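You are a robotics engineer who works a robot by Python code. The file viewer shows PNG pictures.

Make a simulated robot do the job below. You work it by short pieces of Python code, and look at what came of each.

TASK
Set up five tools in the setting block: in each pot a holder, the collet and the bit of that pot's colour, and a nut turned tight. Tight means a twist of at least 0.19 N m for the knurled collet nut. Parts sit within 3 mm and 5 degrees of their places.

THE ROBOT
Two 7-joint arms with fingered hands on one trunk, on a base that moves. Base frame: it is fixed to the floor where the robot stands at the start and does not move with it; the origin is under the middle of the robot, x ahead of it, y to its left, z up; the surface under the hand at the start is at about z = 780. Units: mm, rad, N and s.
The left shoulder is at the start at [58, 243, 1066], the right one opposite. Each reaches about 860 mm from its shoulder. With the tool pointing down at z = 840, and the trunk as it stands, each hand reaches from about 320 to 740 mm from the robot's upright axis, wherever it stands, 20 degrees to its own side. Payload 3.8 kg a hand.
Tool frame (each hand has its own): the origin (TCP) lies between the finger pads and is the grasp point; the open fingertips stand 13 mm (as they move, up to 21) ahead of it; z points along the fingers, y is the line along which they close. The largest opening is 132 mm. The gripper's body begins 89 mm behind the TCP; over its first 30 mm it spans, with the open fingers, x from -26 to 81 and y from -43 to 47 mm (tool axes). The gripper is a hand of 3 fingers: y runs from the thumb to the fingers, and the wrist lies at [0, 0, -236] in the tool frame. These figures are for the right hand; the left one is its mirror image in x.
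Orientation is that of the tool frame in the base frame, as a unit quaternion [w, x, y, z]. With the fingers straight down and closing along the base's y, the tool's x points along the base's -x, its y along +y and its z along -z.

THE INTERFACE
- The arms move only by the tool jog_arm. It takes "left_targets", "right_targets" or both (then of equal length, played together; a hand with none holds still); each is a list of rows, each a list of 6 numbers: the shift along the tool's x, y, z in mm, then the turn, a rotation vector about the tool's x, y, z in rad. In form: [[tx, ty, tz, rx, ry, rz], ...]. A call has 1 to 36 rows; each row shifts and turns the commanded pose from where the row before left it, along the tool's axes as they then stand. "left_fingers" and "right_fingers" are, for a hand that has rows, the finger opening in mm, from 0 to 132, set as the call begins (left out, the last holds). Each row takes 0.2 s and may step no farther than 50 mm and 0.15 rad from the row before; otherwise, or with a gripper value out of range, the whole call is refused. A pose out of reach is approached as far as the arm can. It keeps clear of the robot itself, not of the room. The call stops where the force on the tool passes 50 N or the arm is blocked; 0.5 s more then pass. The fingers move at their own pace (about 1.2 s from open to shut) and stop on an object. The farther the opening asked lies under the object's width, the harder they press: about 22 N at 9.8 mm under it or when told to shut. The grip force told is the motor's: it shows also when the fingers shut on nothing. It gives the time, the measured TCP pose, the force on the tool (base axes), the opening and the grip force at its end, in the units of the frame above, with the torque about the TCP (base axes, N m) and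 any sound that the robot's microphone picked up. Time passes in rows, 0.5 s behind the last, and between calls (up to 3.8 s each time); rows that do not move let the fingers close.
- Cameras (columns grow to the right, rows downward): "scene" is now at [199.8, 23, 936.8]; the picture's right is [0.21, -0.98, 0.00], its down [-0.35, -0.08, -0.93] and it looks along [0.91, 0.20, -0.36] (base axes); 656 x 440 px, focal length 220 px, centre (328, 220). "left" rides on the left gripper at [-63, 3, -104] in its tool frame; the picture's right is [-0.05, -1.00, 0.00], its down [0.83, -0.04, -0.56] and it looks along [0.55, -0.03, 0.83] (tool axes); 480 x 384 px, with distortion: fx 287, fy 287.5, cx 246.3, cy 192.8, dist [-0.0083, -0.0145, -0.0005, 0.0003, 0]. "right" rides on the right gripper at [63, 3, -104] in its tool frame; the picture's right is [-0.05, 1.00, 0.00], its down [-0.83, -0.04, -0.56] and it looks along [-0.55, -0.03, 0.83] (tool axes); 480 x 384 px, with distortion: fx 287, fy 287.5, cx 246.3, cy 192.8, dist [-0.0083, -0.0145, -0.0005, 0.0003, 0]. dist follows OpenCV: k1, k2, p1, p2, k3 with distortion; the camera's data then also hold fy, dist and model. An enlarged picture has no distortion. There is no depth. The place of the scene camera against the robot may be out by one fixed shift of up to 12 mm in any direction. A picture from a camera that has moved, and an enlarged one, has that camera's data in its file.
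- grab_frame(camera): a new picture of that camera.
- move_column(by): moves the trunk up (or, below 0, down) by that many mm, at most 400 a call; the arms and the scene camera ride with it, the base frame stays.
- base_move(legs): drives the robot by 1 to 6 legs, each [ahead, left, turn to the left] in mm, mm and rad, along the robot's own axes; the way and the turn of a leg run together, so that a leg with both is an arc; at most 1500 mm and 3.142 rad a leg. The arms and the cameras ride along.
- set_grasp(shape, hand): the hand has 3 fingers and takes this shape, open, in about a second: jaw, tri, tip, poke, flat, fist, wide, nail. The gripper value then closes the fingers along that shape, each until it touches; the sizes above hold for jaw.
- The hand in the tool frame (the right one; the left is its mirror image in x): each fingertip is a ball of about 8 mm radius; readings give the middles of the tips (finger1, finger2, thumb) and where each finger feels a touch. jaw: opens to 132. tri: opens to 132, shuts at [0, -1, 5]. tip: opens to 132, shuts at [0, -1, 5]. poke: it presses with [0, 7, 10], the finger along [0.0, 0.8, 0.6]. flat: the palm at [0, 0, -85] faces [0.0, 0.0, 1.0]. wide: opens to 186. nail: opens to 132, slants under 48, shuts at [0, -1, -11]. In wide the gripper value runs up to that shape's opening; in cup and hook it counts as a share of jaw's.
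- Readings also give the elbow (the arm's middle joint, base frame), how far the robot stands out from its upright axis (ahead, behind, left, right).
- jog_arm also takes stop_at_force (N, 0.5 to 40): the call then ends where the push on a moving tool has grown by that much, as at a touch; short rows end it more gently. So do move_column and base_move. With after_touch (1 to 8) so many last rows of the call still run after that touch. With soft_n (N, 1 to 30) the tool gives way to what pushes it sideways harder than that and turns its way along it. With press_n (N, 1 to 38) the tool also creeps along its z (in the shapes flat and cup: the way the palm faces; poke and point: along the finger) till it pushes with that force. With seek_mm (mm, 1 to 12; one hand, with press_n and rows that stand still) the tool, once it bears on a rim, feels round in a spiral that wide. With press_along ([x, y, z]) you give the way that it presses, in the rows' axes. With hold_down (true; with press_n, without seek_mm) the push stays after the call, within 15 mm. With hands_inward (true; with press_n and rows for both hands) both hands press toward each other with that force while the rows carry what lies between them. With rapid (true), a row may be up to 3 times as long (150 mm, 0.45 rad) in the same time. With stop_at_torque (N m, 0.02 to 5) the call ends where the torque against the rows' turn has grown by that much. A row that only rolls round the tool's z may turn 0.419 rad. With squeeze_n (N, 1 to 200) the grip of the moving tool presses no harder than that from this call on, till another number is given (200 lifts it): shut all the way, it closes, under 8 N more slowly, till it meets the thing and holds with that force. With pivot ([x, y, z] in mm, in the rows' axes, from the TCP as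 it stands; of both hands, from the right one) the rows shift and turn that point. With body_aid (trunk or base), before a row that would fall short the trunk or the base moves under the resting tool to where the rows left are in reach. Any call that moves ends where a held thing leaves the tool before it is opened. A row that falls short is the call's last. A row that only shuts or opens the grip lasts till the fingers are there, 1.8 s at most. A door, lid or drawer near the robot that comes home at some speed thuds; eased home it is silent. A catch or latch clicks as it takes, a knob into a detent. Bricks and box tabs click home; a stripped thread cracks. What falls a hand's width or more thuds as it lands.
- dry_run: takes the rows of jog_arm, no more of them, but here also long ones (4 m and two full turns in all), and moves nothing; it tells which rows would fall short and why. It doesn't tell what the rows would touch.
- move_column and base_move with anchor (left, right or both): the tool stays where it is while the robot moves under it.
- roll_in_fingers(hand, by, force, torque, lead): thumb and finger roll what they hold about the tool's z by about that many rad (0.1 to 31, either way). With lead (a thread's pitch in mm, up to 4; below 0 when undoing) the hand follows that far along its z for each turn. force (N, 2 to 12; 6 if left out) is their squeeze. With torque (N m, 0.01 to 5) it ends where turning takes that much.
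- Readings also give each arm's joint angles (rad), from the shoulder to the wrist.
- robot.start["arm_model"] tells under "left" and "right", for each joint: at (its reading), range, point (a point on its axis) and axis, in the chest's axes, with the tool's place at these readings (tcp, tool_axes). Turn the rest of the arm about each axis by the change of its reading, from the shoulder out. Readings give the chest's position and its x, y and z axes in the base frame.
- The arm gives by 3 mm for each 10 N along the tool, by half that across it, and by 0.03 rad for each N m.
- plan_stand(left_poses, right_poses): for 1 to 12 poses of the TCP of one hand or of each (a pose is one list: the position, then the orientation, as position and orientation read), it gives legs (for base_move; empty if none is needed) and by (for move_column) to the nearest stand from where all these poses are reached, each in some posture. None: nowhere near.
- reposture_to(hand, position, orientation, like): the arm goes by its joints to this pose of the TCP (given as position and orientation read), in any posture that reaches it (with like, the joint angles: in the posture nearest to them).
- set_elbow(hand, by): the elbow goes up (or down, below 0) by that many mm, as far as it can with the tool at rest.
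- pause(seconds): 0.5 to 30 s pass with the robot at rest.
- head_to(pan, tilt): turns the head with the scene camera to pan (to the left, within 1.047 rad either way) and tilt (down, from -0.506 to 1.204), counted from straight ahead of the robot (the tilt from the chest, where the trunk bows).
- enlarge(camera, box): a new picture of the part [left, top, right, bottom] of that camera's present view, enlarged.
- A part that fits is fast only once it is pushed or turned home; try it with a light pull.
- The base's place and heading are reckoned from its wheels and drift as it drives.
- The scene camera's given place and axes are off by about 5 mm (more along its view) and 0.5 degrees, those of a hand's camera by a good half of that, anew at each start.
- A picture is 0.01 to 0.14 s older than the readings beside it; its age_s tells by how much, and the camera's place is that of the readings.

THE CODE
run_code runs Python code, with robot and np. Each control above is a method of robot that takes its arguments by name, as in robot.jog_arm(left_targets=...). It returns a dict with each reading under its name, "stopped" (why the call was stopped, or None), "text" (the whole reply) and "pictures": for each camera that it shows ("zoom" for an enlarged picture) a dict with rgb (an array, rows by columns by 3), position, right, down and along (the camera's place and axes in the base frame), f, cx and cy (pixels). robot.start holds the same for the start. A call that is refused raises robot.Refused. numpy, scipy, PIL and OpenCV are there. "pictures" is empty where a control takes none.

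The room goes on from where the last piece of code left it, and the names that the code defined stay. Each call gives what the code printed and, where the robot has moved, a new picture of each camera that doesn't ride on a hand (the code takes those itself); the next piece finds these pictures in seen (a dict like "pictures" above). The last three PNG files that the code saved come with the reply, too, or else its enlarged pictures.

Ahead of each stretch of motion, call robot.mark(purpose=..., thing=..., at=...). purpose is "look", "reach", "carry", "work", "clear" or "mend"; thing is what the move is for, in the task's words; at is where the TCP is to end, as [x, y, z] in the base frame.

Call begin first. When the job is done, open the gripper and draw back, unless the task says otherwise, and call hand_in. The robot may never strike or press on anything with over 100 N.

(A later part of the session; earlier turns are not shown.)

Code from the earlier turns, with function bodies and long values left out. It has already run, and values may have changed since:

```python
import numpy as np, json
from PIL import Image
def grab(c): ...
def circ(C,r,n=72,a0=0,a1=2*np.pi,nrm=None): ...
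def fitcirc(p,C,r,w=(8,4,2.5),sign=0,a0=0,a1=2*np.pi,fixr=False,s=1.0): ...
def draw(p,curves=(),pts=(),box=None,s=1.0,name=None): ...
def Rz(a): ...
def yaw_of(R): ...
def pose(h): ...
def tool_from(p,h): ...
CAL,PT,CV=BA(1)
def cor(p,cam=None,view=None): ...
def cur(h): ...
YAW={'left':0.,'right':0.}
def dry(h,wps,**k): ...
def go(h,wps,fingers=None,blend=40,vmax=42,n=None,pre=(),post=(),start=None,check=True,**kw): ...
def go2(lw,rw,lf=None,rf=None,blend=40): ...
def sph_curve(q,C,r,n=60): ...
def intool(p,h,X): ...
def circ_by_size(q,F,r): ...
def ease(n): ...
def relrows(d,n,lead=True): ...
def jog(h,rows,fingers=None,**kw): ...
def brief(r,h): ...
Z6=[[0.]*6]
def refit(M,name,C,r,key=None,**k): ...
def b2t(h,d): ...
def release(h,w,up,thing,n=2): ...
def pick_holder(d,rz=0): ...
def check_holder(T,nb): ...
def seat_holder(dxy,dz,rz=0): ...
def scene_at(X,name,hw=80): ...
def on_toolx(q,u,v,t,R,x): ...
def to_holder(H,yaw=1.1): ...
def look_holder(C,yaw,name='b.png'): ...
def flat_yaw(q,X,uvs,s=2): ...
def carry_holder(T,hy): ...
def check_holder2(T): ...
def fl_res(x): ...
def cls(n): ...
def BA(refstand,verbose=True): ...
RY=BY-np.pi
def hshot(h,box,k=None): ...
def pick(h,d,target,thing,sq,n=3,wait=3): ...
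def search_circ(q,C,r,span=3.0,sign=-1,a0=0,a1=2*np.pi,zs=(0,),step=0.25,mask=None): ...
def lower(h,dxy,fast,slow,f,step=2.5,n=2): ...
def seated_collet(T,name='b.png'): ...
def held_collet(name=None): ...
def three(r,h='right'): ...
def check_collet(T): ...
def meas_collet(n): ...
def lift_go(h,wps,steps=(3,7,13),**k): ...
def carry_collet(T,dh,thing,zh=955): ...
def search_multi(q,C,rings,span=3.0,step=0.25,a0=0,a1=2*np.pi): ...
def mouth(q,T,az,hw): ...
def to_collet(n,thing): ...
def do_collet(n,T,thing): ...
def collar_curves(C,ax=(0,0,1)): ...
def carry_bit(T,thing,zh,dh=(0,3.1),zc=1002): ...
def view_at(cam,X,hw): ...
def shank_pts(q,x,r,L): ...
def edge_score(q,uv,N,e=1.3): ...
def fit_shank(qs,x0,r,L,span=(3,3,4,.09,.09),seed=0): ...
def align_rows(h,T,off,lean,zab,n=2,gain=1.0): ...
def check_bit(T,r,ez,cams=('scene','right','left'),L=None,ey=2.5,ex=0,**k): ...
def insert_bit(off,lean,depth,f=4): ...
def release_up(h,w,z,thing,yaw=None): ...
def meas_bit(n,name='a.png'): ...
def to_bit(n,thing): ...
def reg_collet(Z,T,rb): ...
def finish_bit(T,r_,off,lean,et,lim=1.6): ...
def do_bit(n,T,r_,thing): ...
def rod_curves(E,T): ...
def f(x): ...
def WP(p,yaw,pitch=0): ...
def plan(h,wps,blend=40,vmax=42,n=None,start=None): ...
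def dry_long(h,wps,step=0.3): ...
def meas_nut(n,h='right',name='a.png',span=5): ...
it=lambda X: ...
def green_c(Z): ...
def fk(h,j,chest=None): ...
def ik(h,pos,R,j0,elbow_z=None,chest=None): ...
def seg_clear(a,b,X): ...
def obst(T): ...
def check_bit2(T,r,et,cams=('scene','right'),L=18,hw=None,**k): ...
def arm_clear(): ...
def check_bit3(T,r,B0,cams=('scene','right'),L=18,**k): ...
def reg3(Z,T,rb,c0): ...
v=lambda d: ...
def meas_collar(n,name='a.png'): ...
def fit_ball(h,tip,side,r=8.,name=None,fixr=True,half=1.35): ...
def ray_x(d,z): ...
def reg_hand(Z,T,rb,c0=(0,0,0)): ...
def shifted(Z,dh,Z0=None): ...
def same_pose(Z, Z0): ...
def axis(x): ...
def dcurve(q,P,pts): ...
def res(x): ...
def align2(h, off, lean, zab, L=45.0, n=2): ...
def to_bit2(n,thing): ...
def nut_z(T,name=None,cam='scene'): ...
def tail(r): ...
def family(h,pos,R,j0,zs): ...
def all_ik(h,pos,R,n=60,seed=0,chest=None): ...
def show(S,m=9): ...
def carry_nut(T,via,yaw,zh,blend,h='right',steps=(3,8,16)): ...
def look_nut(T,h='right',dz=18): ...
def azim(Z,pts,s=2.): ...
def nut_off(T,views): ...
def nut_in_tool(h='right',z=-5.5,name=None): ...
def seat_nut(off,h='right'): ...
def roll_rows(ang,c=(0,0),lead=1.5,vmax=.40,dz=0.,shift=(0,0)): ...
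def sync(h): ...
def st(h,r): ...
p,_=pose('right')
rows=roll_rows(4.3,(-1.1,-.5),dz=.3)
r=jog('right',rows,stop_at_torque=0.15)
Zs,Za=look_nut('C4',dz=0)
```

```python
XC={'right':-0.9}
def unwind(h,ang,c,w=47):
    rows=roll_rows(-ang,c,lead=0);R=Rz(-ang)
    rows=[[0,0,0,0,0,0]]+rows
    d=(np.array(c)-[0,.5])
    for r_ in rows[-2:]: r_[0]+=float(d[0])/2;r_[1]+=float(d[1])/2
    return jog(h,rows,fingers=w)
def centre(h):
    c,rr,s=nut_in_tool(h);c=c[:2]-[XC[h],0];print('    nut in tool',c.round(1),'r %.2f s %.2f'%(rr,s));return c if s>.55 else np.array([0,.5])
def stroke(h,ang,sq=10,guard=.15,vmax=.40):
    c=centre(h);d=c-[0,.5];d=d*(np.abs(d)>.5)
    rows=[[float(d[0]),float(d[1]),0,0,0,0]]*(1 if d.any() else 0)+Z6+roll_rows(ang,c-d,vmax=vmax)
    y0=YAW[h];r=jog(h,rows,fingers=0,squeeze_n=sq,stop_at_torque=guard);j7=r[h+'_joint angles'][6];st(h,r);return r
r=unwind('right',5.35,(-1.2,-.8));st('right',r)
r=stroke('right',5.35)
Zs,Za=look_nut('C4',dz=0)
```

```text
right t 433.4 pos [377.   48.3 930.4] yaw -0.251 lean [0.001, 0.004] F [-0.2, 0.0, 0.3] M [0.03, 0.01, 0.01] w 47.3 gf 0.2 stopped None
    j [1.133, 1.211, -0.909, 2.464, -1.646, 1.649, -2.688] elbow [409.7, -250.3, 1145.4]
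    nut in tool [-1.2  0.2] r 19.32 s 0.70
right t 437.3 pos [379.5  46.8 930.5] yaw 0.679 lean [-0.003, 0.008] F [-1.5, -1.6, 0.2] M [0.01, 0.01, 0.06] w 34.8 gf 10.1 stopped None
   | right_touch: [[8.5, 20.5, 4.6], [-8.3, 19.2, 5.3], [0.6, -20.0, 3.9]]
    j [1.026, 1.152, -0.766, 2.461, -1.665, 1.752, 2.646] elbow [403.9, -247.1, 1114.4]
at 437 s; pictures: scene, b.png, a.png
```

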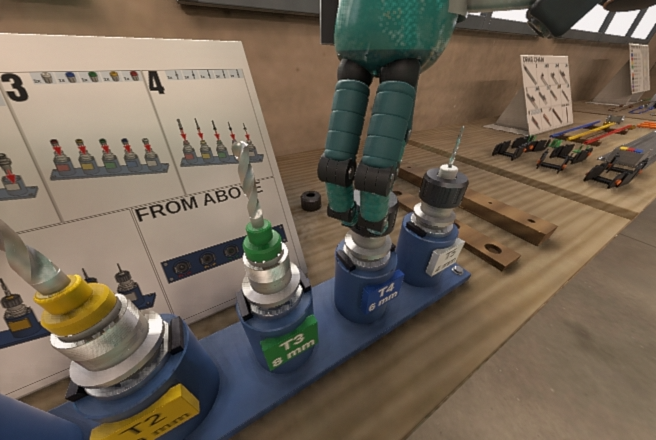

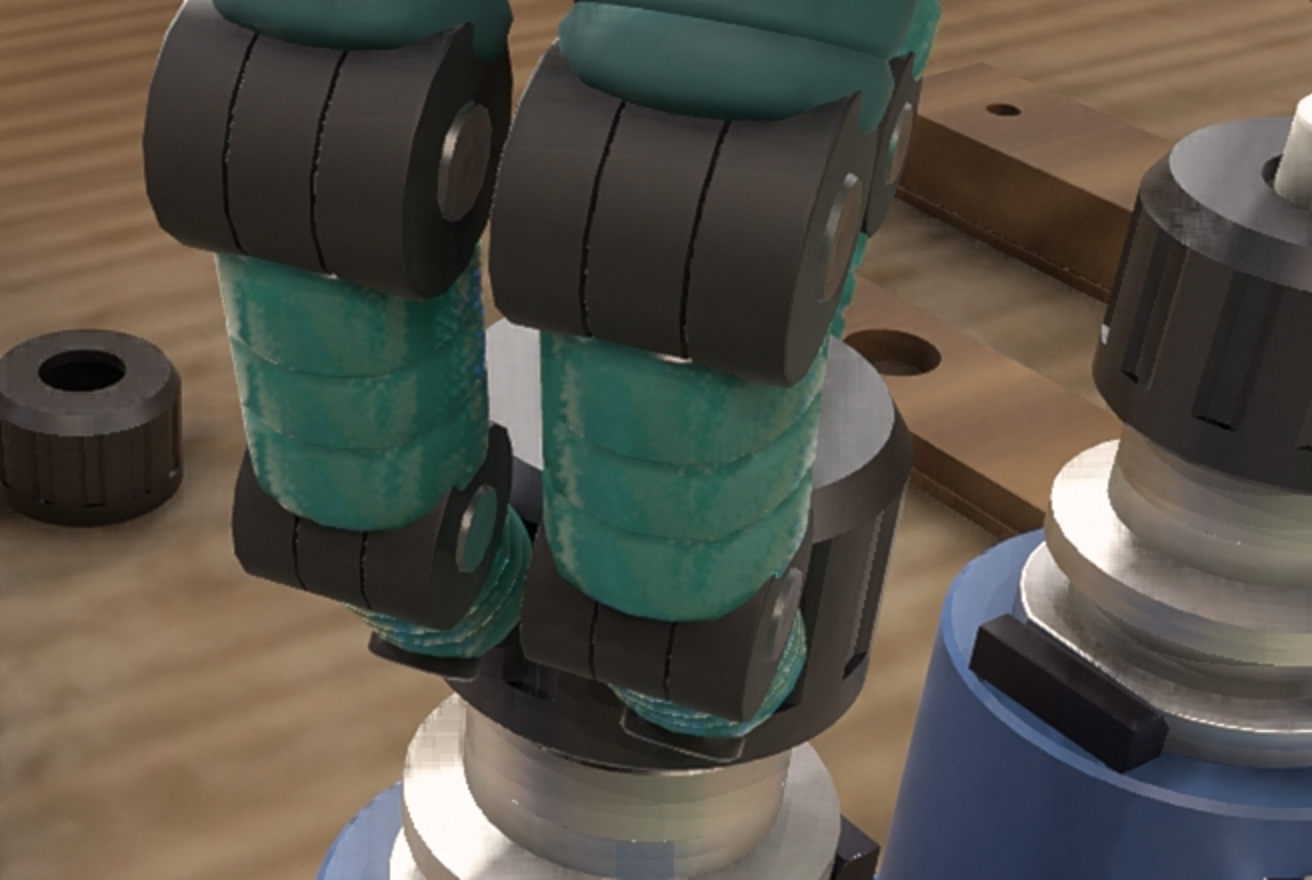

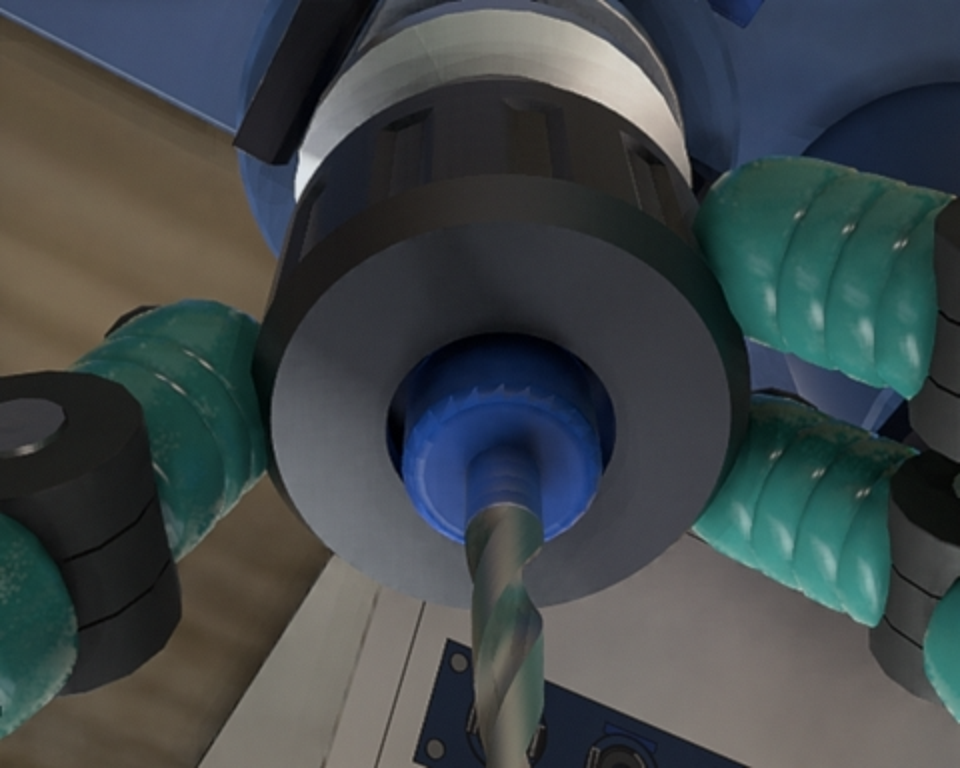

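```python
for k in range(2):
    r=unwind('right',5.35,centre('right'))
    r=stroke('right',5.35,vmax=.40 if k==0 else .3);sync('right')
    if r['stopped']: break
print(k,r['right_joint angles'][6])
Zs,Za=look_nut('C4',dz=0)
```

```text
nut in tool [0.9 0.4] r 19.30 s 0.65
right t 441.7 pos [376.5  49.1 930.1] yaw -0.251 lean [0.001, 0.006] F [0.0, -0.1, 0.3] M [0.01, 0.01, 0.0] w 46.7 gf 0.1 stopped None
    nut in tool [0.8 0.9] r 19.19 s 0.84
right t 445.9 pos [378.3  48.  928.4] yaw 0.679 lean [0.004, 0.006] F [1.0, -3.1, 0.7] M [-0.02, -0.03, 0.04] w 34.6 gf 10.2 stopped None
   | right_touch: [[9.3, 19.1, 5.5], [-8.1, 20.8, 5.3], [-0.4, -20.0, 4.1]]
    j [1.012, 1.141, -0.764, 2.461, -1.677, 1.763, 2.648] elbow [402.7, -244.2, 1110.7]
    nut in tool [0.1 0.2] r 19.29 s 0.66
right t 450.2 pos [377.   48.1 928.3] yaw -0.249 lean [0.002, 0.004] F [-0.4, -0.1, -0.9] M [-0.01, -0.01, -0.02] w 46.7 gf 0.1 stopped None
    nut in tool [-0.8  0.3] r 19.34 s 0.67
right t 454.7 pos [380.2  48.5 928.3] yaw 1.681 lean [-0.002, 0.007] F [0.4, -0.1, 0.4] M [0.03, -0.03, -0.2] w 34.8 gf 9.9 stopped stopped in row 19 (right hand): the torque grew by the amount asked; the commanded pose is now the measured one
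   | right_touch: [[8.6, 18.8, 4.1], [-9.1, 19.6, 5.5], [0.0, -19.6, 4.1]]
   | stopped in row 19 (right hand): the torque grew by the amount asked; the commanded pose is now the measured one
    j [1.035, 1.164, -0.789, 2.456, -1.667, 1.73, 1.639] elbow [405.7, -250.2, 1114.8]
1 1.639
at 455 s; pictures: scene, b.png, a.png
```

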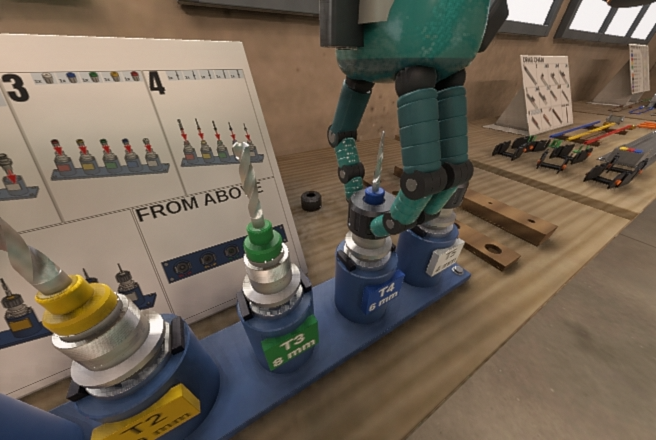

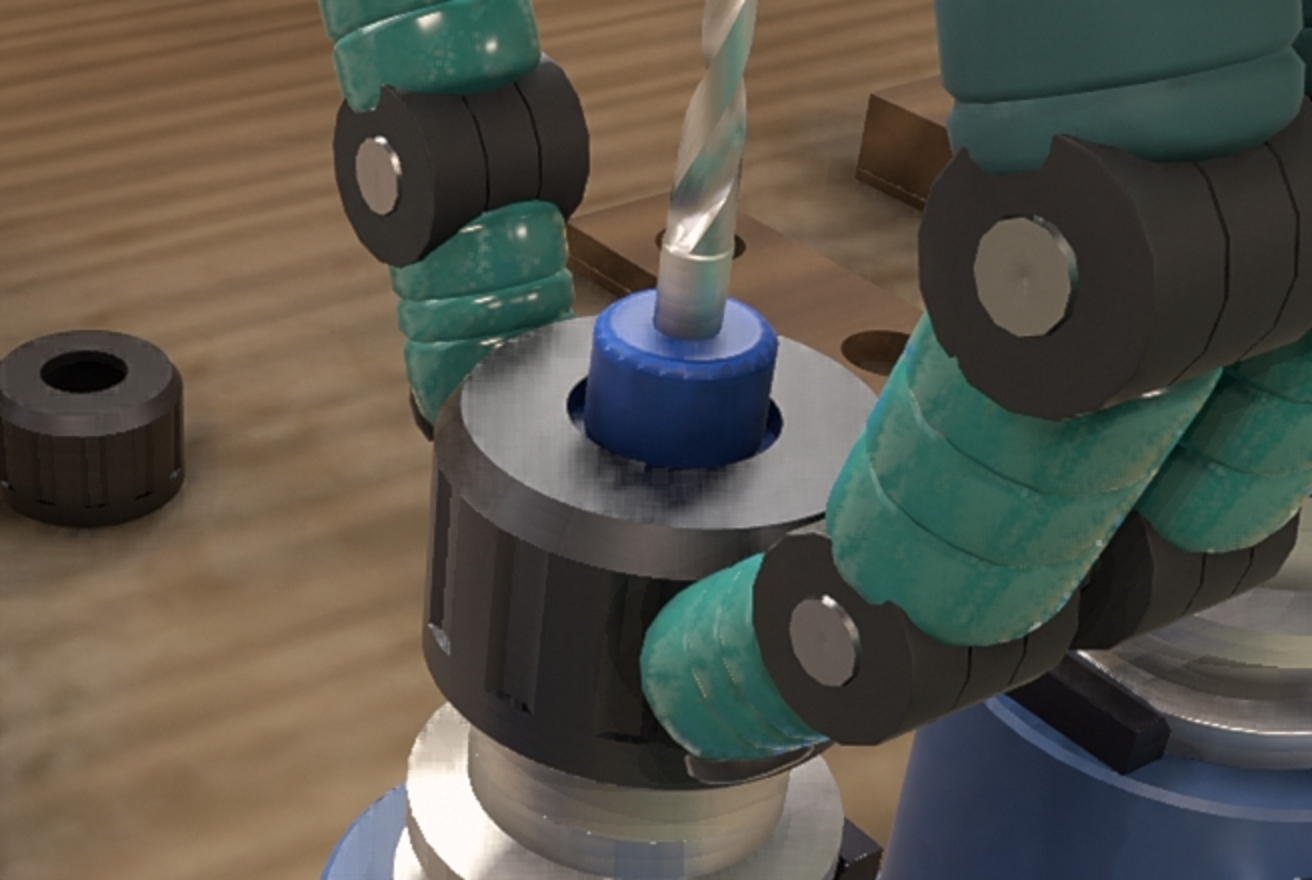

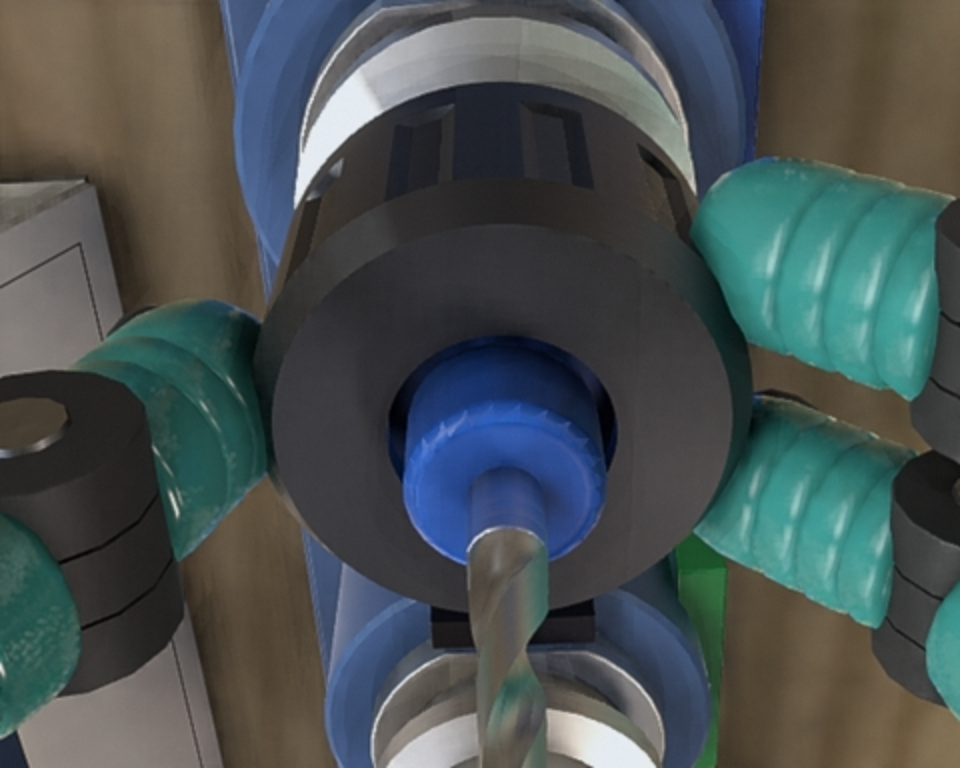

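```python
def tighten(h,T,goal=.29,pre=.06):
    r=jog(h,[[0,0,0,0,0,pre/2]]*2+Z6,fingers=0,squeeze_n=22);M0=r[h+'_moment'][2];y0=yaw_of(pose(h)[1])
    Z1=view_at(h,cur(h)[0],110)
    room=(2.95-r[h+'_joint angles'][6])
    n=int(min(30,room/.04))
    r=jog(h,roll_rows(.04,(0,.5))[:0]+[[0,0,.01,0,0,.04]]*n,stop_at_torque=max(.08,goal-M0));sync(h)
    print('    start M %.2f, turned %.3f'%(M0,np.angle(np.exp(1j*(y0-yaw_of(pose(h)[1]))))),'j7',r[h+'_joint angles'][6],r.get('heard'))
    Z2=view_at(h,cur(h)[0],110);Image.fromarray(np.hstack([Z1['rgb'],Z2['rgb']])).resize((1440,576),Image.BICUBIC).save('c.png');return r
r=tighten('right','C4')
```

```text
right t 455.4 pos [380.5  48.4 928.2] yaw 1.627 lean [-0.0, 0.008] F [0.5, 0.3, 0.6] M [-0.02, 0.0, 0.04] w 33.6 gf 22.1 stopped None
   | right_touch: [[9.1, 19.9, 5.4], [-8.5, 18.9, 4.7], [0.3, -19.8, 3.5]]
right t 456.9 pos [380.4  48.2 928.3] yaw 1.482 lean [-0.006, 0.003] F [1.3, -0.1, 0.9] M [-0.04, 0.05, 0.11] w 33.6 gf 21.2 stopped stopped in row 6 (right hand): the torque grew by the amount asked; the commanded pose is now the measured one
   | right_touch: [[8.9, 20.5, 3.9], [-8.9, 18.4, 5.3], [-0.1, -19.9, 3.5]]
   | stopped in row 6 (right hand): the torque grew by the amount asked; the commanded pose is now the measured one
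    start M 0.04, turned 0.146 j7 1.84 None
at 457 s; pictures: scene, c.png
```

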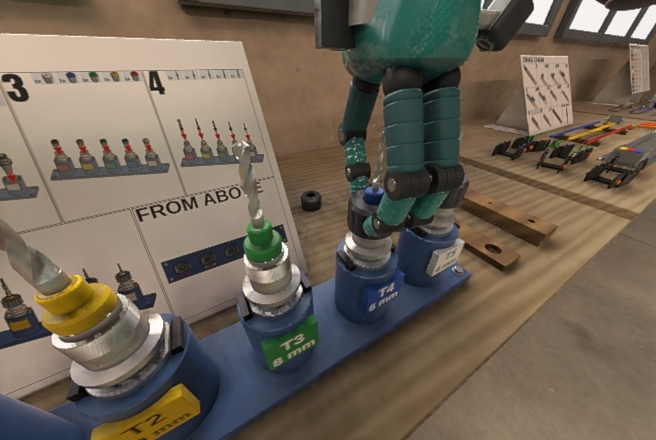

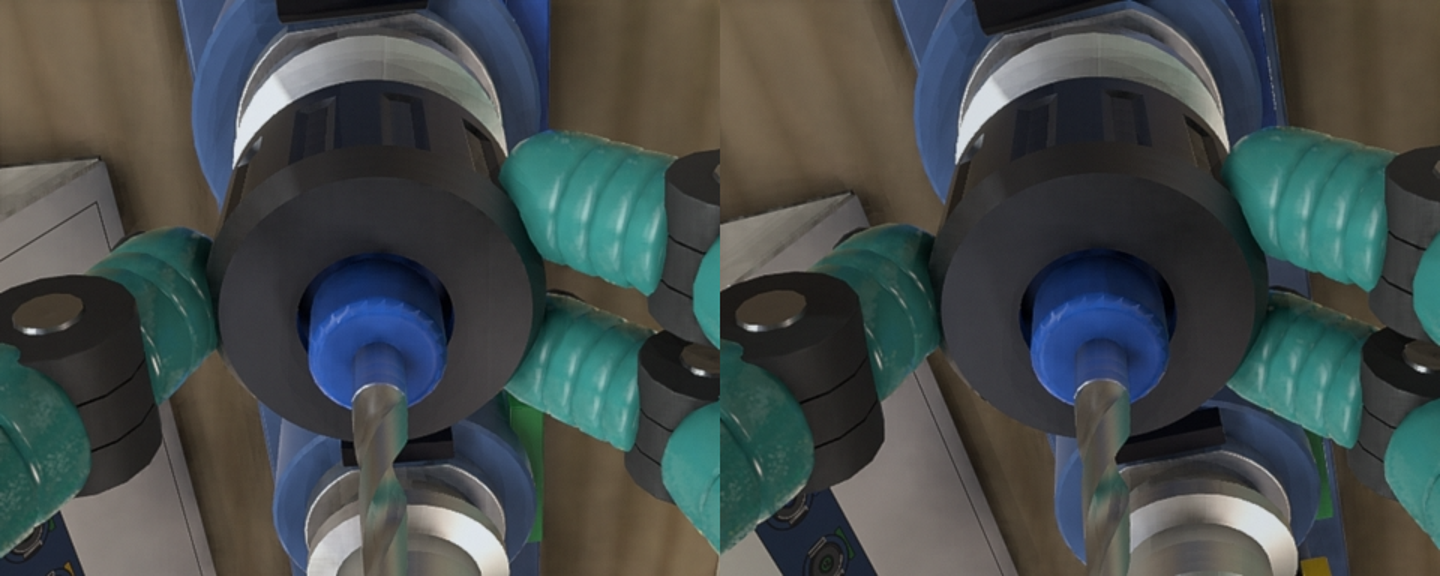

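```python
print(YAW)
def leave_nut(h,z,yaw,w=58):
    p0,R=cur(h);robot.mark(purpose='clear',thing='nut',at=[float(p0[0]),float(p0[1]),float(z)])
    n=4;wv=ease(n);a=YAW[h]-yaw;dz=z-p0[2];ar=np.array([0.1,.3,.3,.3])*a
    up=R.T@np.array([0,0,1.]);rows=Z6+[[0,0,float(-dz*u),0,0,float(x)] for u,x in zip(wv,ar)]
    r=jog(h,rows,fingers=w,squeeze_n=10);sync(h);return r
r=leave_nut('right',1012,YAW['right']+.5)
G=PT['n2'];robot.mark(purpose='reach',thing='nut',at=[float(G[0]),float(G[1]),805.])
w=[[480,5,1015,-3.8],[G[0],G[1]-3,950,RY-.12],[G[0],G[1],838,RY-.12]]
r=go('right',w,blend=[50,35],vmax=44)
d=meas_nut('n2');st('right',r)
Image.fromarray(grab('right')['rgb']).resize((960,768)).save('b.png');Zn=scene_at(PT['C4']+[0,0,0],'c.png',70)
```

```text
{'left': 1.69, 'right': np.float64(-4.801494504320523)}
right t 459.2 pos [ 379.6   46.5 1010.9] yaw 1.979 lean [-0.0, 0.007] F [0.4, 0.9, -1.0] M [-0.01, -0.03, -0.03] w 57.3 gf 0.0 stopped None
right t 462.2 pos [618.9  24.3 837.7] yaw 3.134 lean [-0.006, -0.004] F [-0.1, 0.0, 0.7] M [-0.03, -0.01, 0.02] w 57.3 gf 0.1 stopped None
nut [619.16  25.27 810.32] [-0.2   0.26  0.  ] r 9.54 score 0.96 in tool [ 1.02 -0.44 27.04] [ 1.93 -0.41 25.06]
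    j [1.126, 1.011, -0.963, 1.478, -1.806, 1.513, -0.602] elbow [426.0, -199.1, 1101.5]
at 462 s; pictures: scene, a.png, b.png, c.png
```

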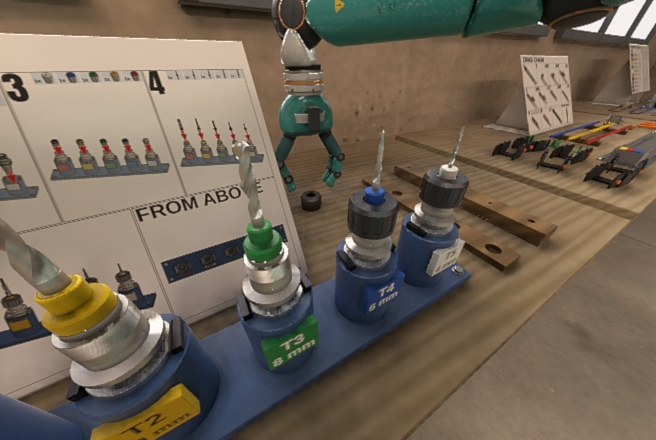

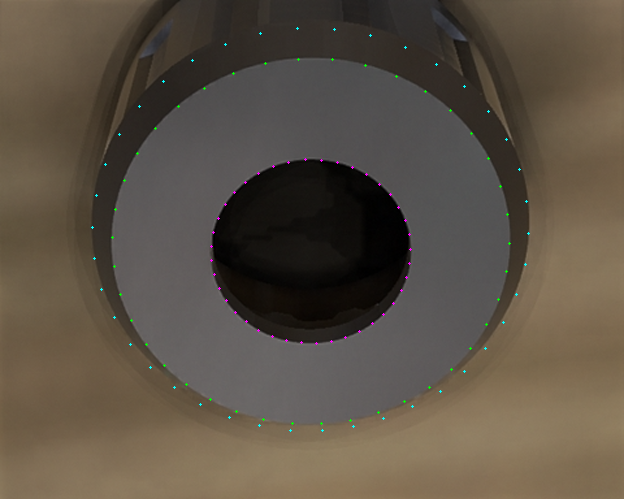

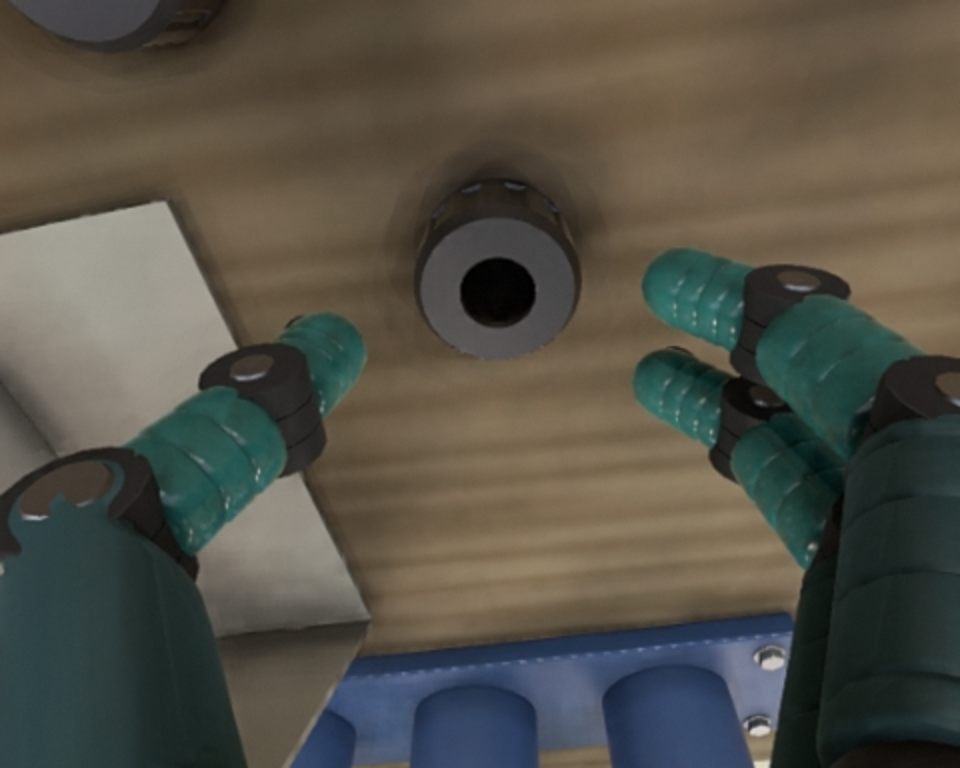

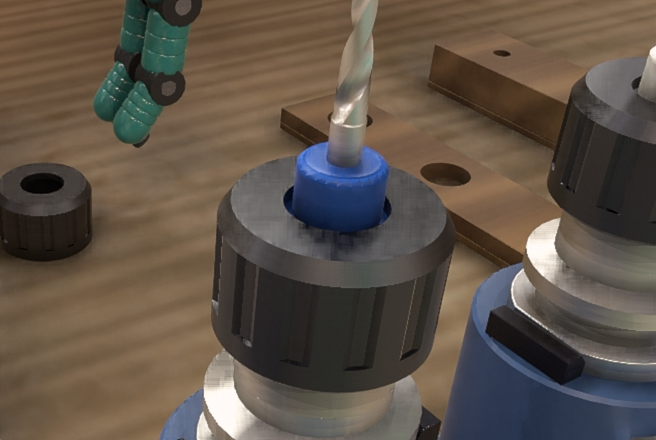

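```python
r=pick('right',[0.4,-.44,27.3],[0,0.6,-5.5],'nut',10,n=3,wait=4);print(three(r))
if three(r):
    r=carry_nut('C3',lambda p0:[[p0[0]-5,p0[1]-5,960,RY-.1],[490,15,1034,-2.45]],-1.1,1034,[45,50,12])
    Zs,Za=look_nut('C3');print(centre('right'))
```

```text
right t 463.3 pos [619.7  25.4 804.6] yaw 3.134 lean [-0.006, -0.004] F [0.5, -0.4, 0.0] M [0.0, 0.0, 0.01] w 57.3 gf 0.1 stopped None
right t 465.2 pos [619.6  25.4 804.4] yaw 3.134 lean [-0.004, -0.004] F [-0.1, 0.2, -0.3] M [0.01, -0.01, -0.01] w 33.2 gf 10.5 stopped None
   | right_touch: [[9.6, 21.2, 5.0], [-8.0, 21.0, 5.2], [-0.2, -18.9, 3.6]]
[[12.1, 26.4, 5.3], [-11.9, 26.4, 5.2], [0.1, -24.4, 3.6]]
True
right t 470.2 pos [367.7 140.9 960.4] yaw -1.096 lean [-0.003, -0.001] F [0.2, 0.0, -1.0] M [0.02, -0.01, -0.01] w 33.2 gf 9.9 stopped None
   | right_touch: [[8.8, 20.7, 4.6], [-8.7, 19.7, 5.5], [0.3, -18.9, 3.1]]
[[12.1, 25.1, 4.9], [-11.5, 25.5, 4.6], [0.1, -24.4, 3.6]] [1.45, 0.932, -1.065, 2.318, -1.559, 1.674, -1.635]
    nut in tool [2.  1.5] r 18.99 s 0.77
[1.96 1.53]
at 470 s; pictures: scene, b.png, a.png
```

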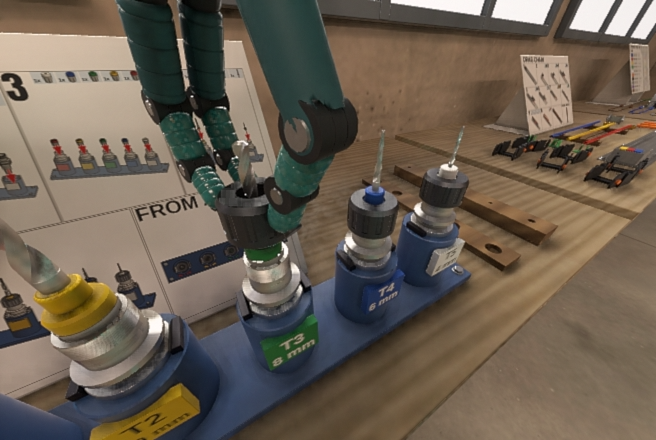

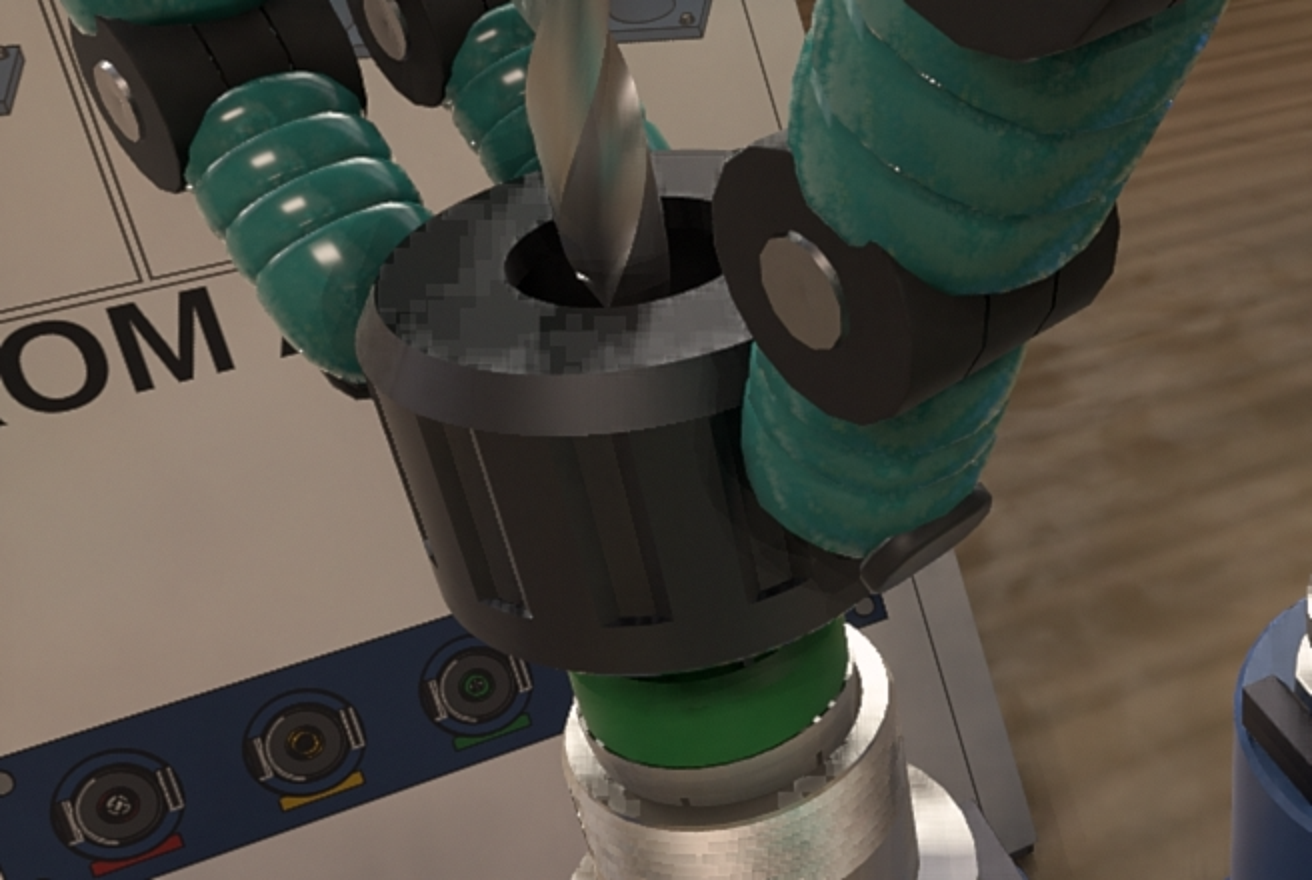

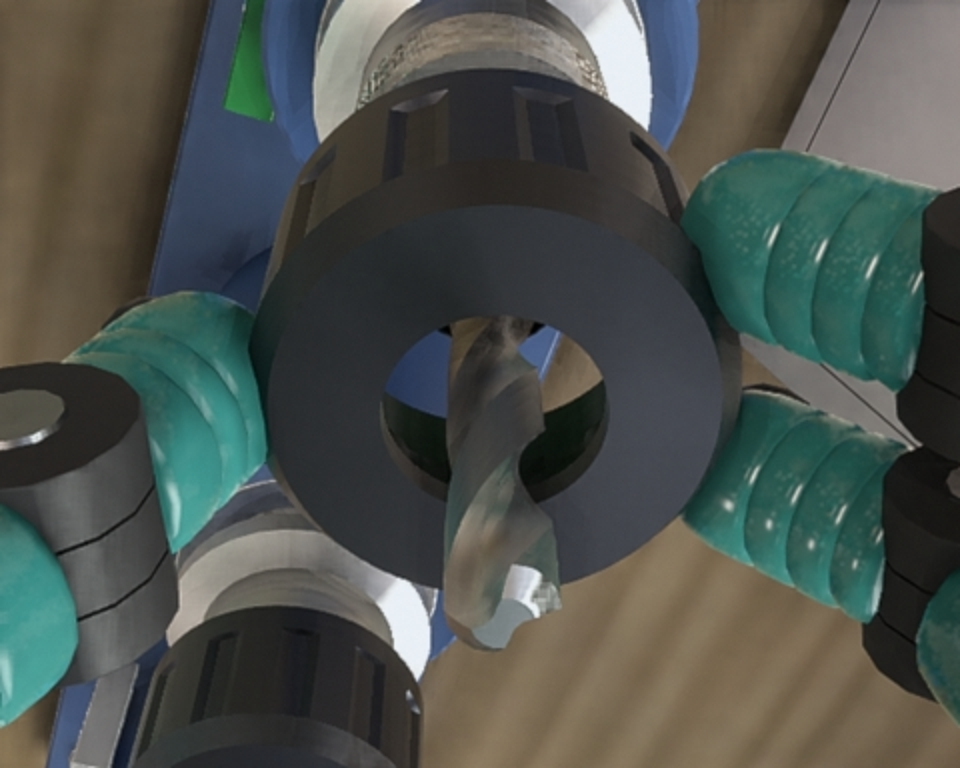

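```python
def lat(Z,T,ref,rr,pt,r,side):
    a0,o=azim(Z,ref);al,_=azim(Z,ref[:1]);D=rr/abs(np.sin(al-a0));D0=np.hypot(*(PT[T]-o)[:2]);a1,_=azim(Z,pt)
    return round(D,1),round(D0,1),D0*np.sin(np.angle(np.exp(1j*(a1-a0))))-side*r
print(lat(Zs,'C3',[(563,755),(888,670)],15.9,[(357,340)],21,1),lat(Zs,'C3',[(578,705),(846,650)],12.45,[(505,272)],9.55,1),lat(Zs,'C3',[(578,705),(846,650)],12.45,[(440,590)],21,1))
q=cor(Zs);t,R=cur('right');F=fitcirc(q,t+R@np.array([1,1.3,-5.5]),9.55,w=(14,8,4),sign=1,fixr=True,a0=.6,a1=3.8);print(F['C'],F['err'],azim(Zs,[F['uv']*2])[0]-azim(Zs,[(563,755),(888,670)])[0])
print(nut_off('C3',[(Zs,[(563,755),(888,670)],[F['uv']*2]),(Za,[(314,80),(651,88)],[(381,410),(608,412)])]))
draw(q,[circ(F['C'],9.55,40),circ(F['C'],18.9,40)],s=1.5,name='a.png')
```

```text
(np.float64(124.6), np.float64(121.2), np.float64(-0.7561159688822165)) (np.float64(121.9), np.float64(121.2), np.float64(-1.204385693411556)) (np.float64(121.9), np.float64(121.2), np.float64(-0.9926120535037164))
[369.87 142.63 966.89] 0.20875055188182023 -0.0038278434181127294
lateral [-0.46  0.29] [[0.04, 1.0], [0.89, 0.45]]
[ 0.57 -0.48]
at 470 s; pictures: a.png
```

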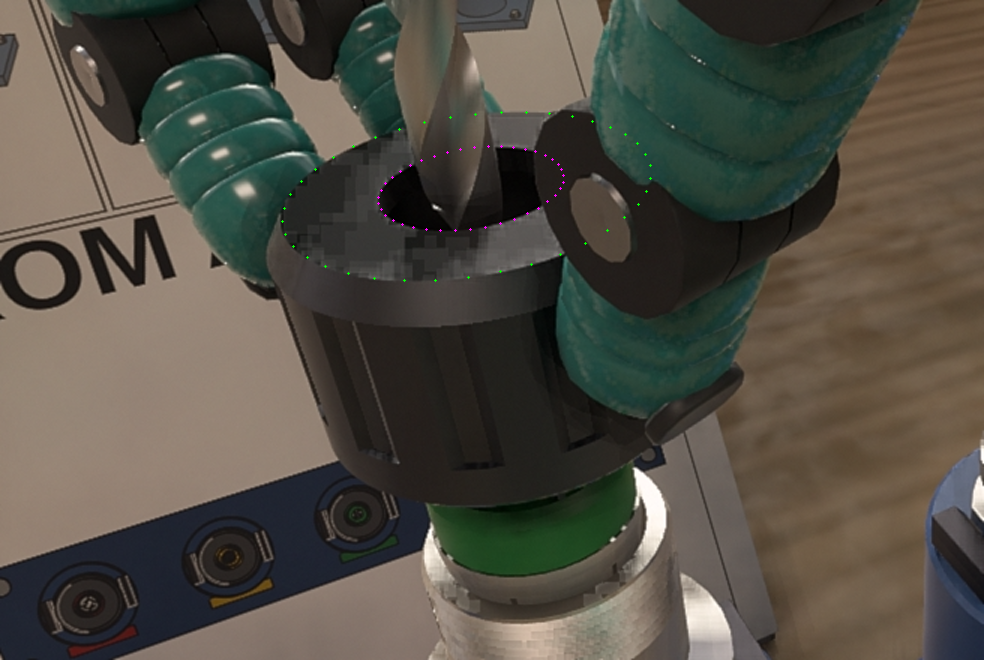

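```python
r=seat_nut([.65,-.7]);z=r['right_position'][2]
rows=roll_rows(4.3,(0.7,1.3),dz=.3);dr=robot.dry_run(right_targets=rows)['text'];print(dr[:300])
if r['stopped'] and 930.5<z<935.5 and dr.startswith('every row'):
    p,_=pose('right');robot.mark(purpose='work',thing='nut',at=[float(p[0]),float(p[1]),928.])
    r=jog('right',rows,stop_at_torque=0.15);st('right',r);sync('right')
Zs,Za=look_nut('C3',dz=0)
```

```text
right t 472.9 pos [369.1 142.6 935.3] yaw -1.098 lean [-0.001, 0.003] F [-0.4, -0.3, -1.0] M [0.0, -0.01, -0.01] w 33.3 gf 9.8 stopped stopped in row 11 (right hand): the force on the tool changed by as much as was asked; the commanded pose now lies on the row's line, as far along as the tool got
   | right_touch: [[8.7, 19.2, 5.6], [-9.6, 19.6, 5.5], [0.5, -18.7, 4.0]]
   | stopped in row 11 (right hand): the force on the tool changed by as much as was asked; the commanded pose now lies on the row's line, as far along as the tool got
every row is in reach
right fingertips at the last pose, as now bent (base frame): [[343.0, 149.0, 927.0], [358.0, 168.0, 927.0], [390.0, 126.0, 928.0]]
right t 475.7 pos [369.4 141.6 932.9] yaw 0.881 lean [0.0, 0.0] F [-0.8, -3.6, -1.0] M [-0.05, 0.02, 0.04] w 33.5 gf 10.9 stopped None
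   | right_touch: [[9.3, 20.3, 5.5], [-9.2, 20.0, 4.4], [-0.7, -18.9, 4.6]]
    j [1.328, 0.878, -1.037, 2.302, -1.67, 1.723, 2.648] elbow [455.1, -140.3, 1129.4]
at 476 s; pictures: scene, b.png, a.png
```

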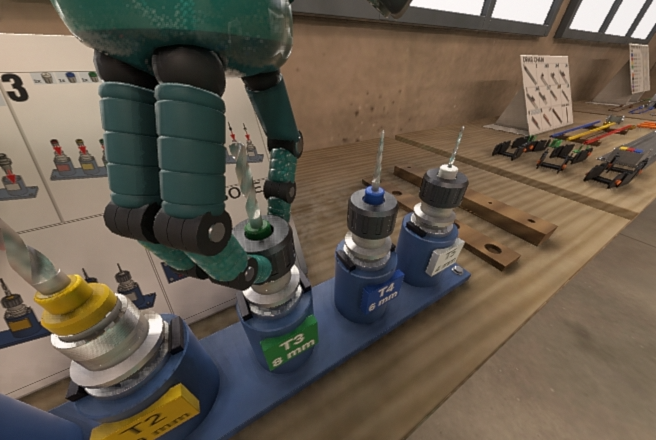

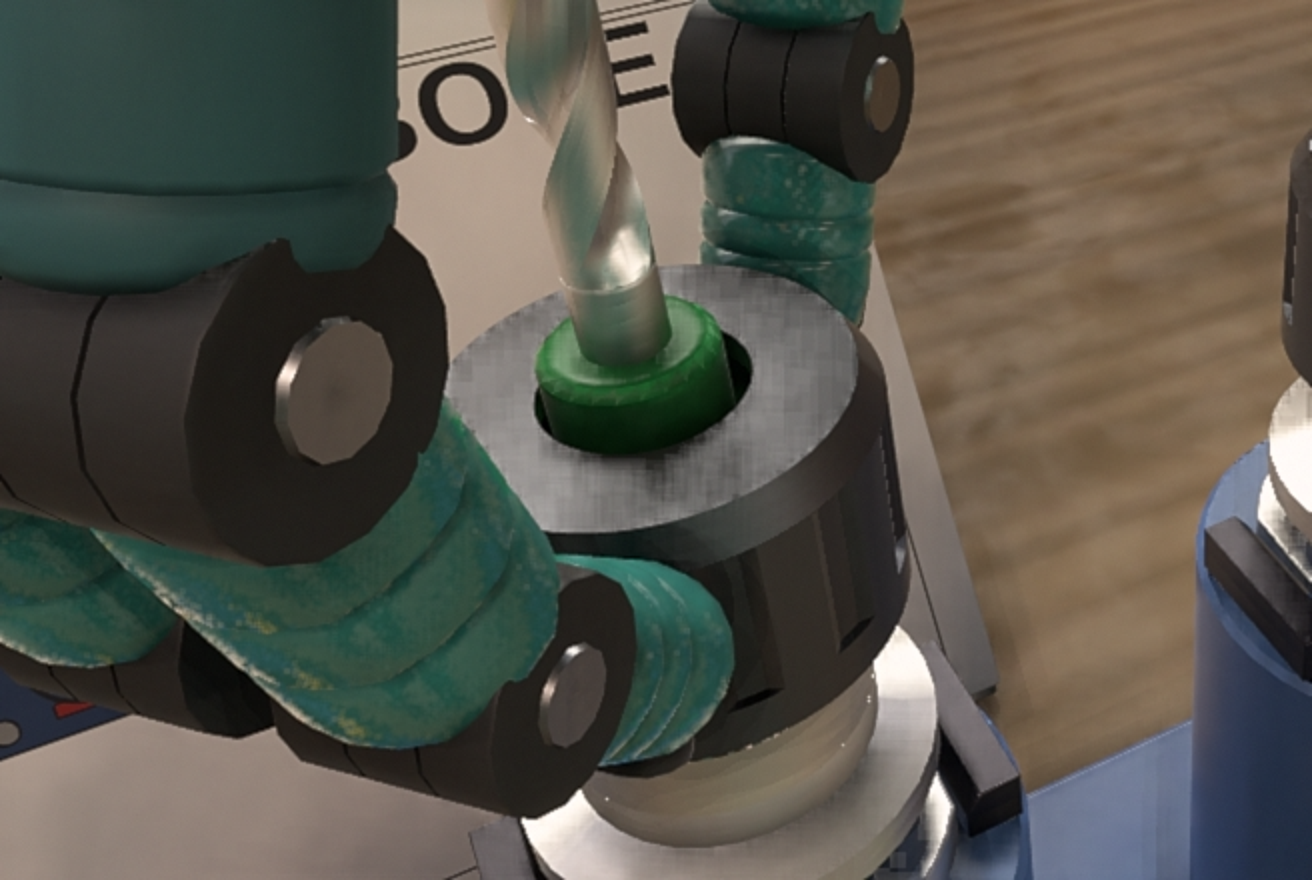

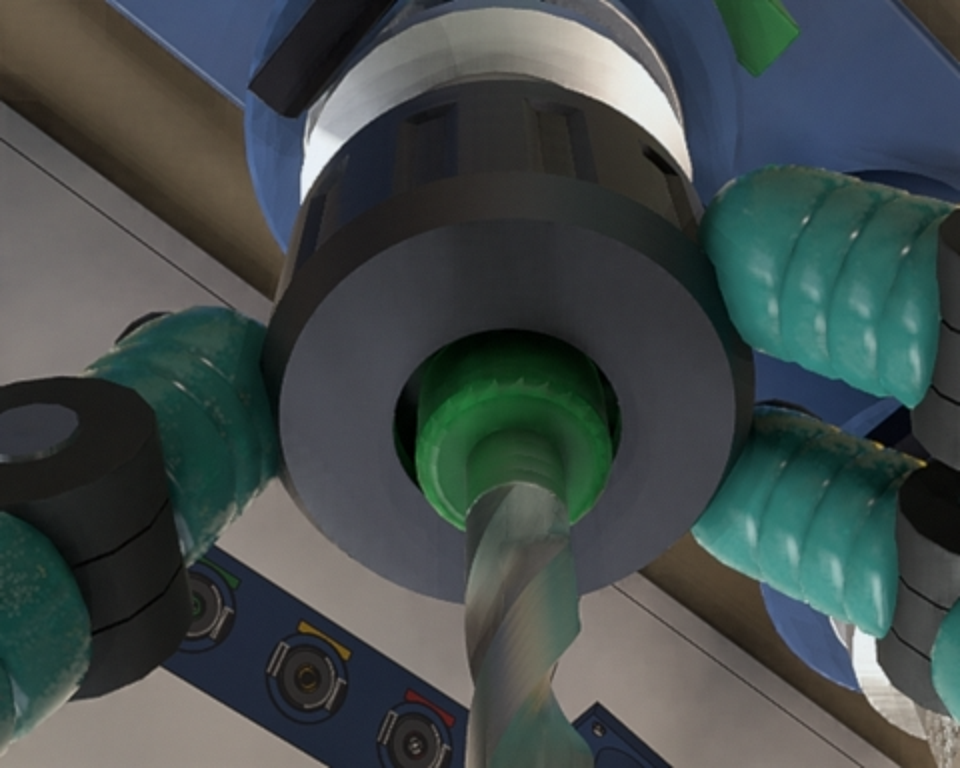

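```python
def stroke_last(h,fast=3.2,total=5.3,sq=10,guard=.13):
    c=centre(h);d=c-[0,.5];d=d*(np.abs(d)>.5);cc=c-d
    A=[.25]+[.39]*int((fast-.25)/.39)+[.26,.18];A+=[.13]*int((total-sum(A))/.13)
    rows=[[float(d[0]),float(d[1]),0,0,0,0]]*(1 if d.any() else 0)+Z6
    for a in A:
        s=np.r_[cc,0]-Rz(a)@np.r_[cc,0];rows.append([float(s[0]),float(s[1]),1.5*a/6.283,0,0,a])
    r=jog(h,rows[:36],fingers=0,squeeze_n=sq,stop_at_torque=guard);st(h,r);sync(h);return r
def run_down(h):
    for k in range(3):
        r=unwind(h,5.35,centre(h))
        if r['stopped']: print('unwind stopped');return r
        r=stroke(h,5.35) if k<2 else stroke_last(h);sync(h)
        if r['stopped']: break
    print('stroke',k,'j7',r[h+'_joint angles'][6]);return r
r=run_down('right')
Zs,Za=look_nut('C3',dz=0)
```

```text
nut in tool [2.1 1.3] r 19.00 s 0.84
right t 480.1 pos [367.2 142.  932. ] yaw -0.042 lean [-0.002, 0.0] F [0.5, 0.6, -0.3] M [-0.01, -0.03, -0.04] w 47.7 gf 0.1 stopped None
    nut in tool [1.5 0.6] r 19.00 s 0.91
right t 483.8 pos [366.7 140.3 929.9] yaw 0.887 lean [-0.001, -0.003] F [1.4, -1.4, 0.9] M [-0.08, 0.0, 0.05] w 35.7 gf 10.2 stopped None
   | right_touch: [[9.0, 18.6, 4.4], [-8.7, 20.4, 5.2], [0.2, -19.9, 4.2]]
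    j [1.309, 0.871, -1.023, 2.311, -1.681, 1.738, 2.649] elbow [452.5, -141.2, 1124.2]
    nut in tool [-0.2  0.5] r 19.22 s 0.71
right t 488.2 pos [365.6 141.5 931. ] yaw -0.046 lean [-0.002, 0.002] F [0.3, 0.4, -0.2] M [0.01, -0.01, -0.02] w 46.3 gf 0.1 stopped None
    nut in tool [0.1 0.3] r 19.13 s 0.88
right t 492.6 pos [366.8 140.6 928.3] yaw 0.883 lean [0.001, 0.003] F [1.4, -2.9, 0.0] M [-0.01, 0.03, 0.09] w 34.2 gf 10.4 stopped None
   | right_touch: [[9.4, 17.4, 5.2], [-9.0, 18.7, 4.9], [-1.0, -19.9, 3.9]]
    j [1.319, 0.876, -1.035, 2.314, -1.682, 1.728, 2.656] elbow [453.3, -143.4, 1124.0]
    nut in tool [-0.   0.5] r 19.21 s 0.69
right t 497.0 pos [366.1 142.6 929.5] yaw -0.042 lean [0.004, 0.004] F [-0.4, 0.0, -0.6] M [-0.02, 0.01, -0.01] w 46.5 gf 0.0 stopped None
    nut in tool [ 1.  -0.1] r 19.05 s 0.88
right t 502.0 pos [367.2 139.3 927.5] yaw 1.528 lean [0.006, -0.006] F [1.9, -3.5, 0.2] M [0.0, -0.05, -0.08] w 33.4 gf 9.6 stopped stopped in row 24 (right hand): the torque grew by the amount asked; the commanded pose is now the measured one
   | right_touch: [[7.4, 18.6, 4.7], [-9.3, 20.3, 5.3], [-2.0, -20.4, 3.6]]
   | stopped in row 24 (right hand): the torque grew by the amount asked; the commanded pose is now the measured one
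    j [1.333, 0.888, -1.059, 2.318, -1.681, 1.71, 2.014] elbow [454.2, -144.0, 1129.5]
stroke 2 j7 2.014
at 502 s; pictures: scene, b.png, a.png
```

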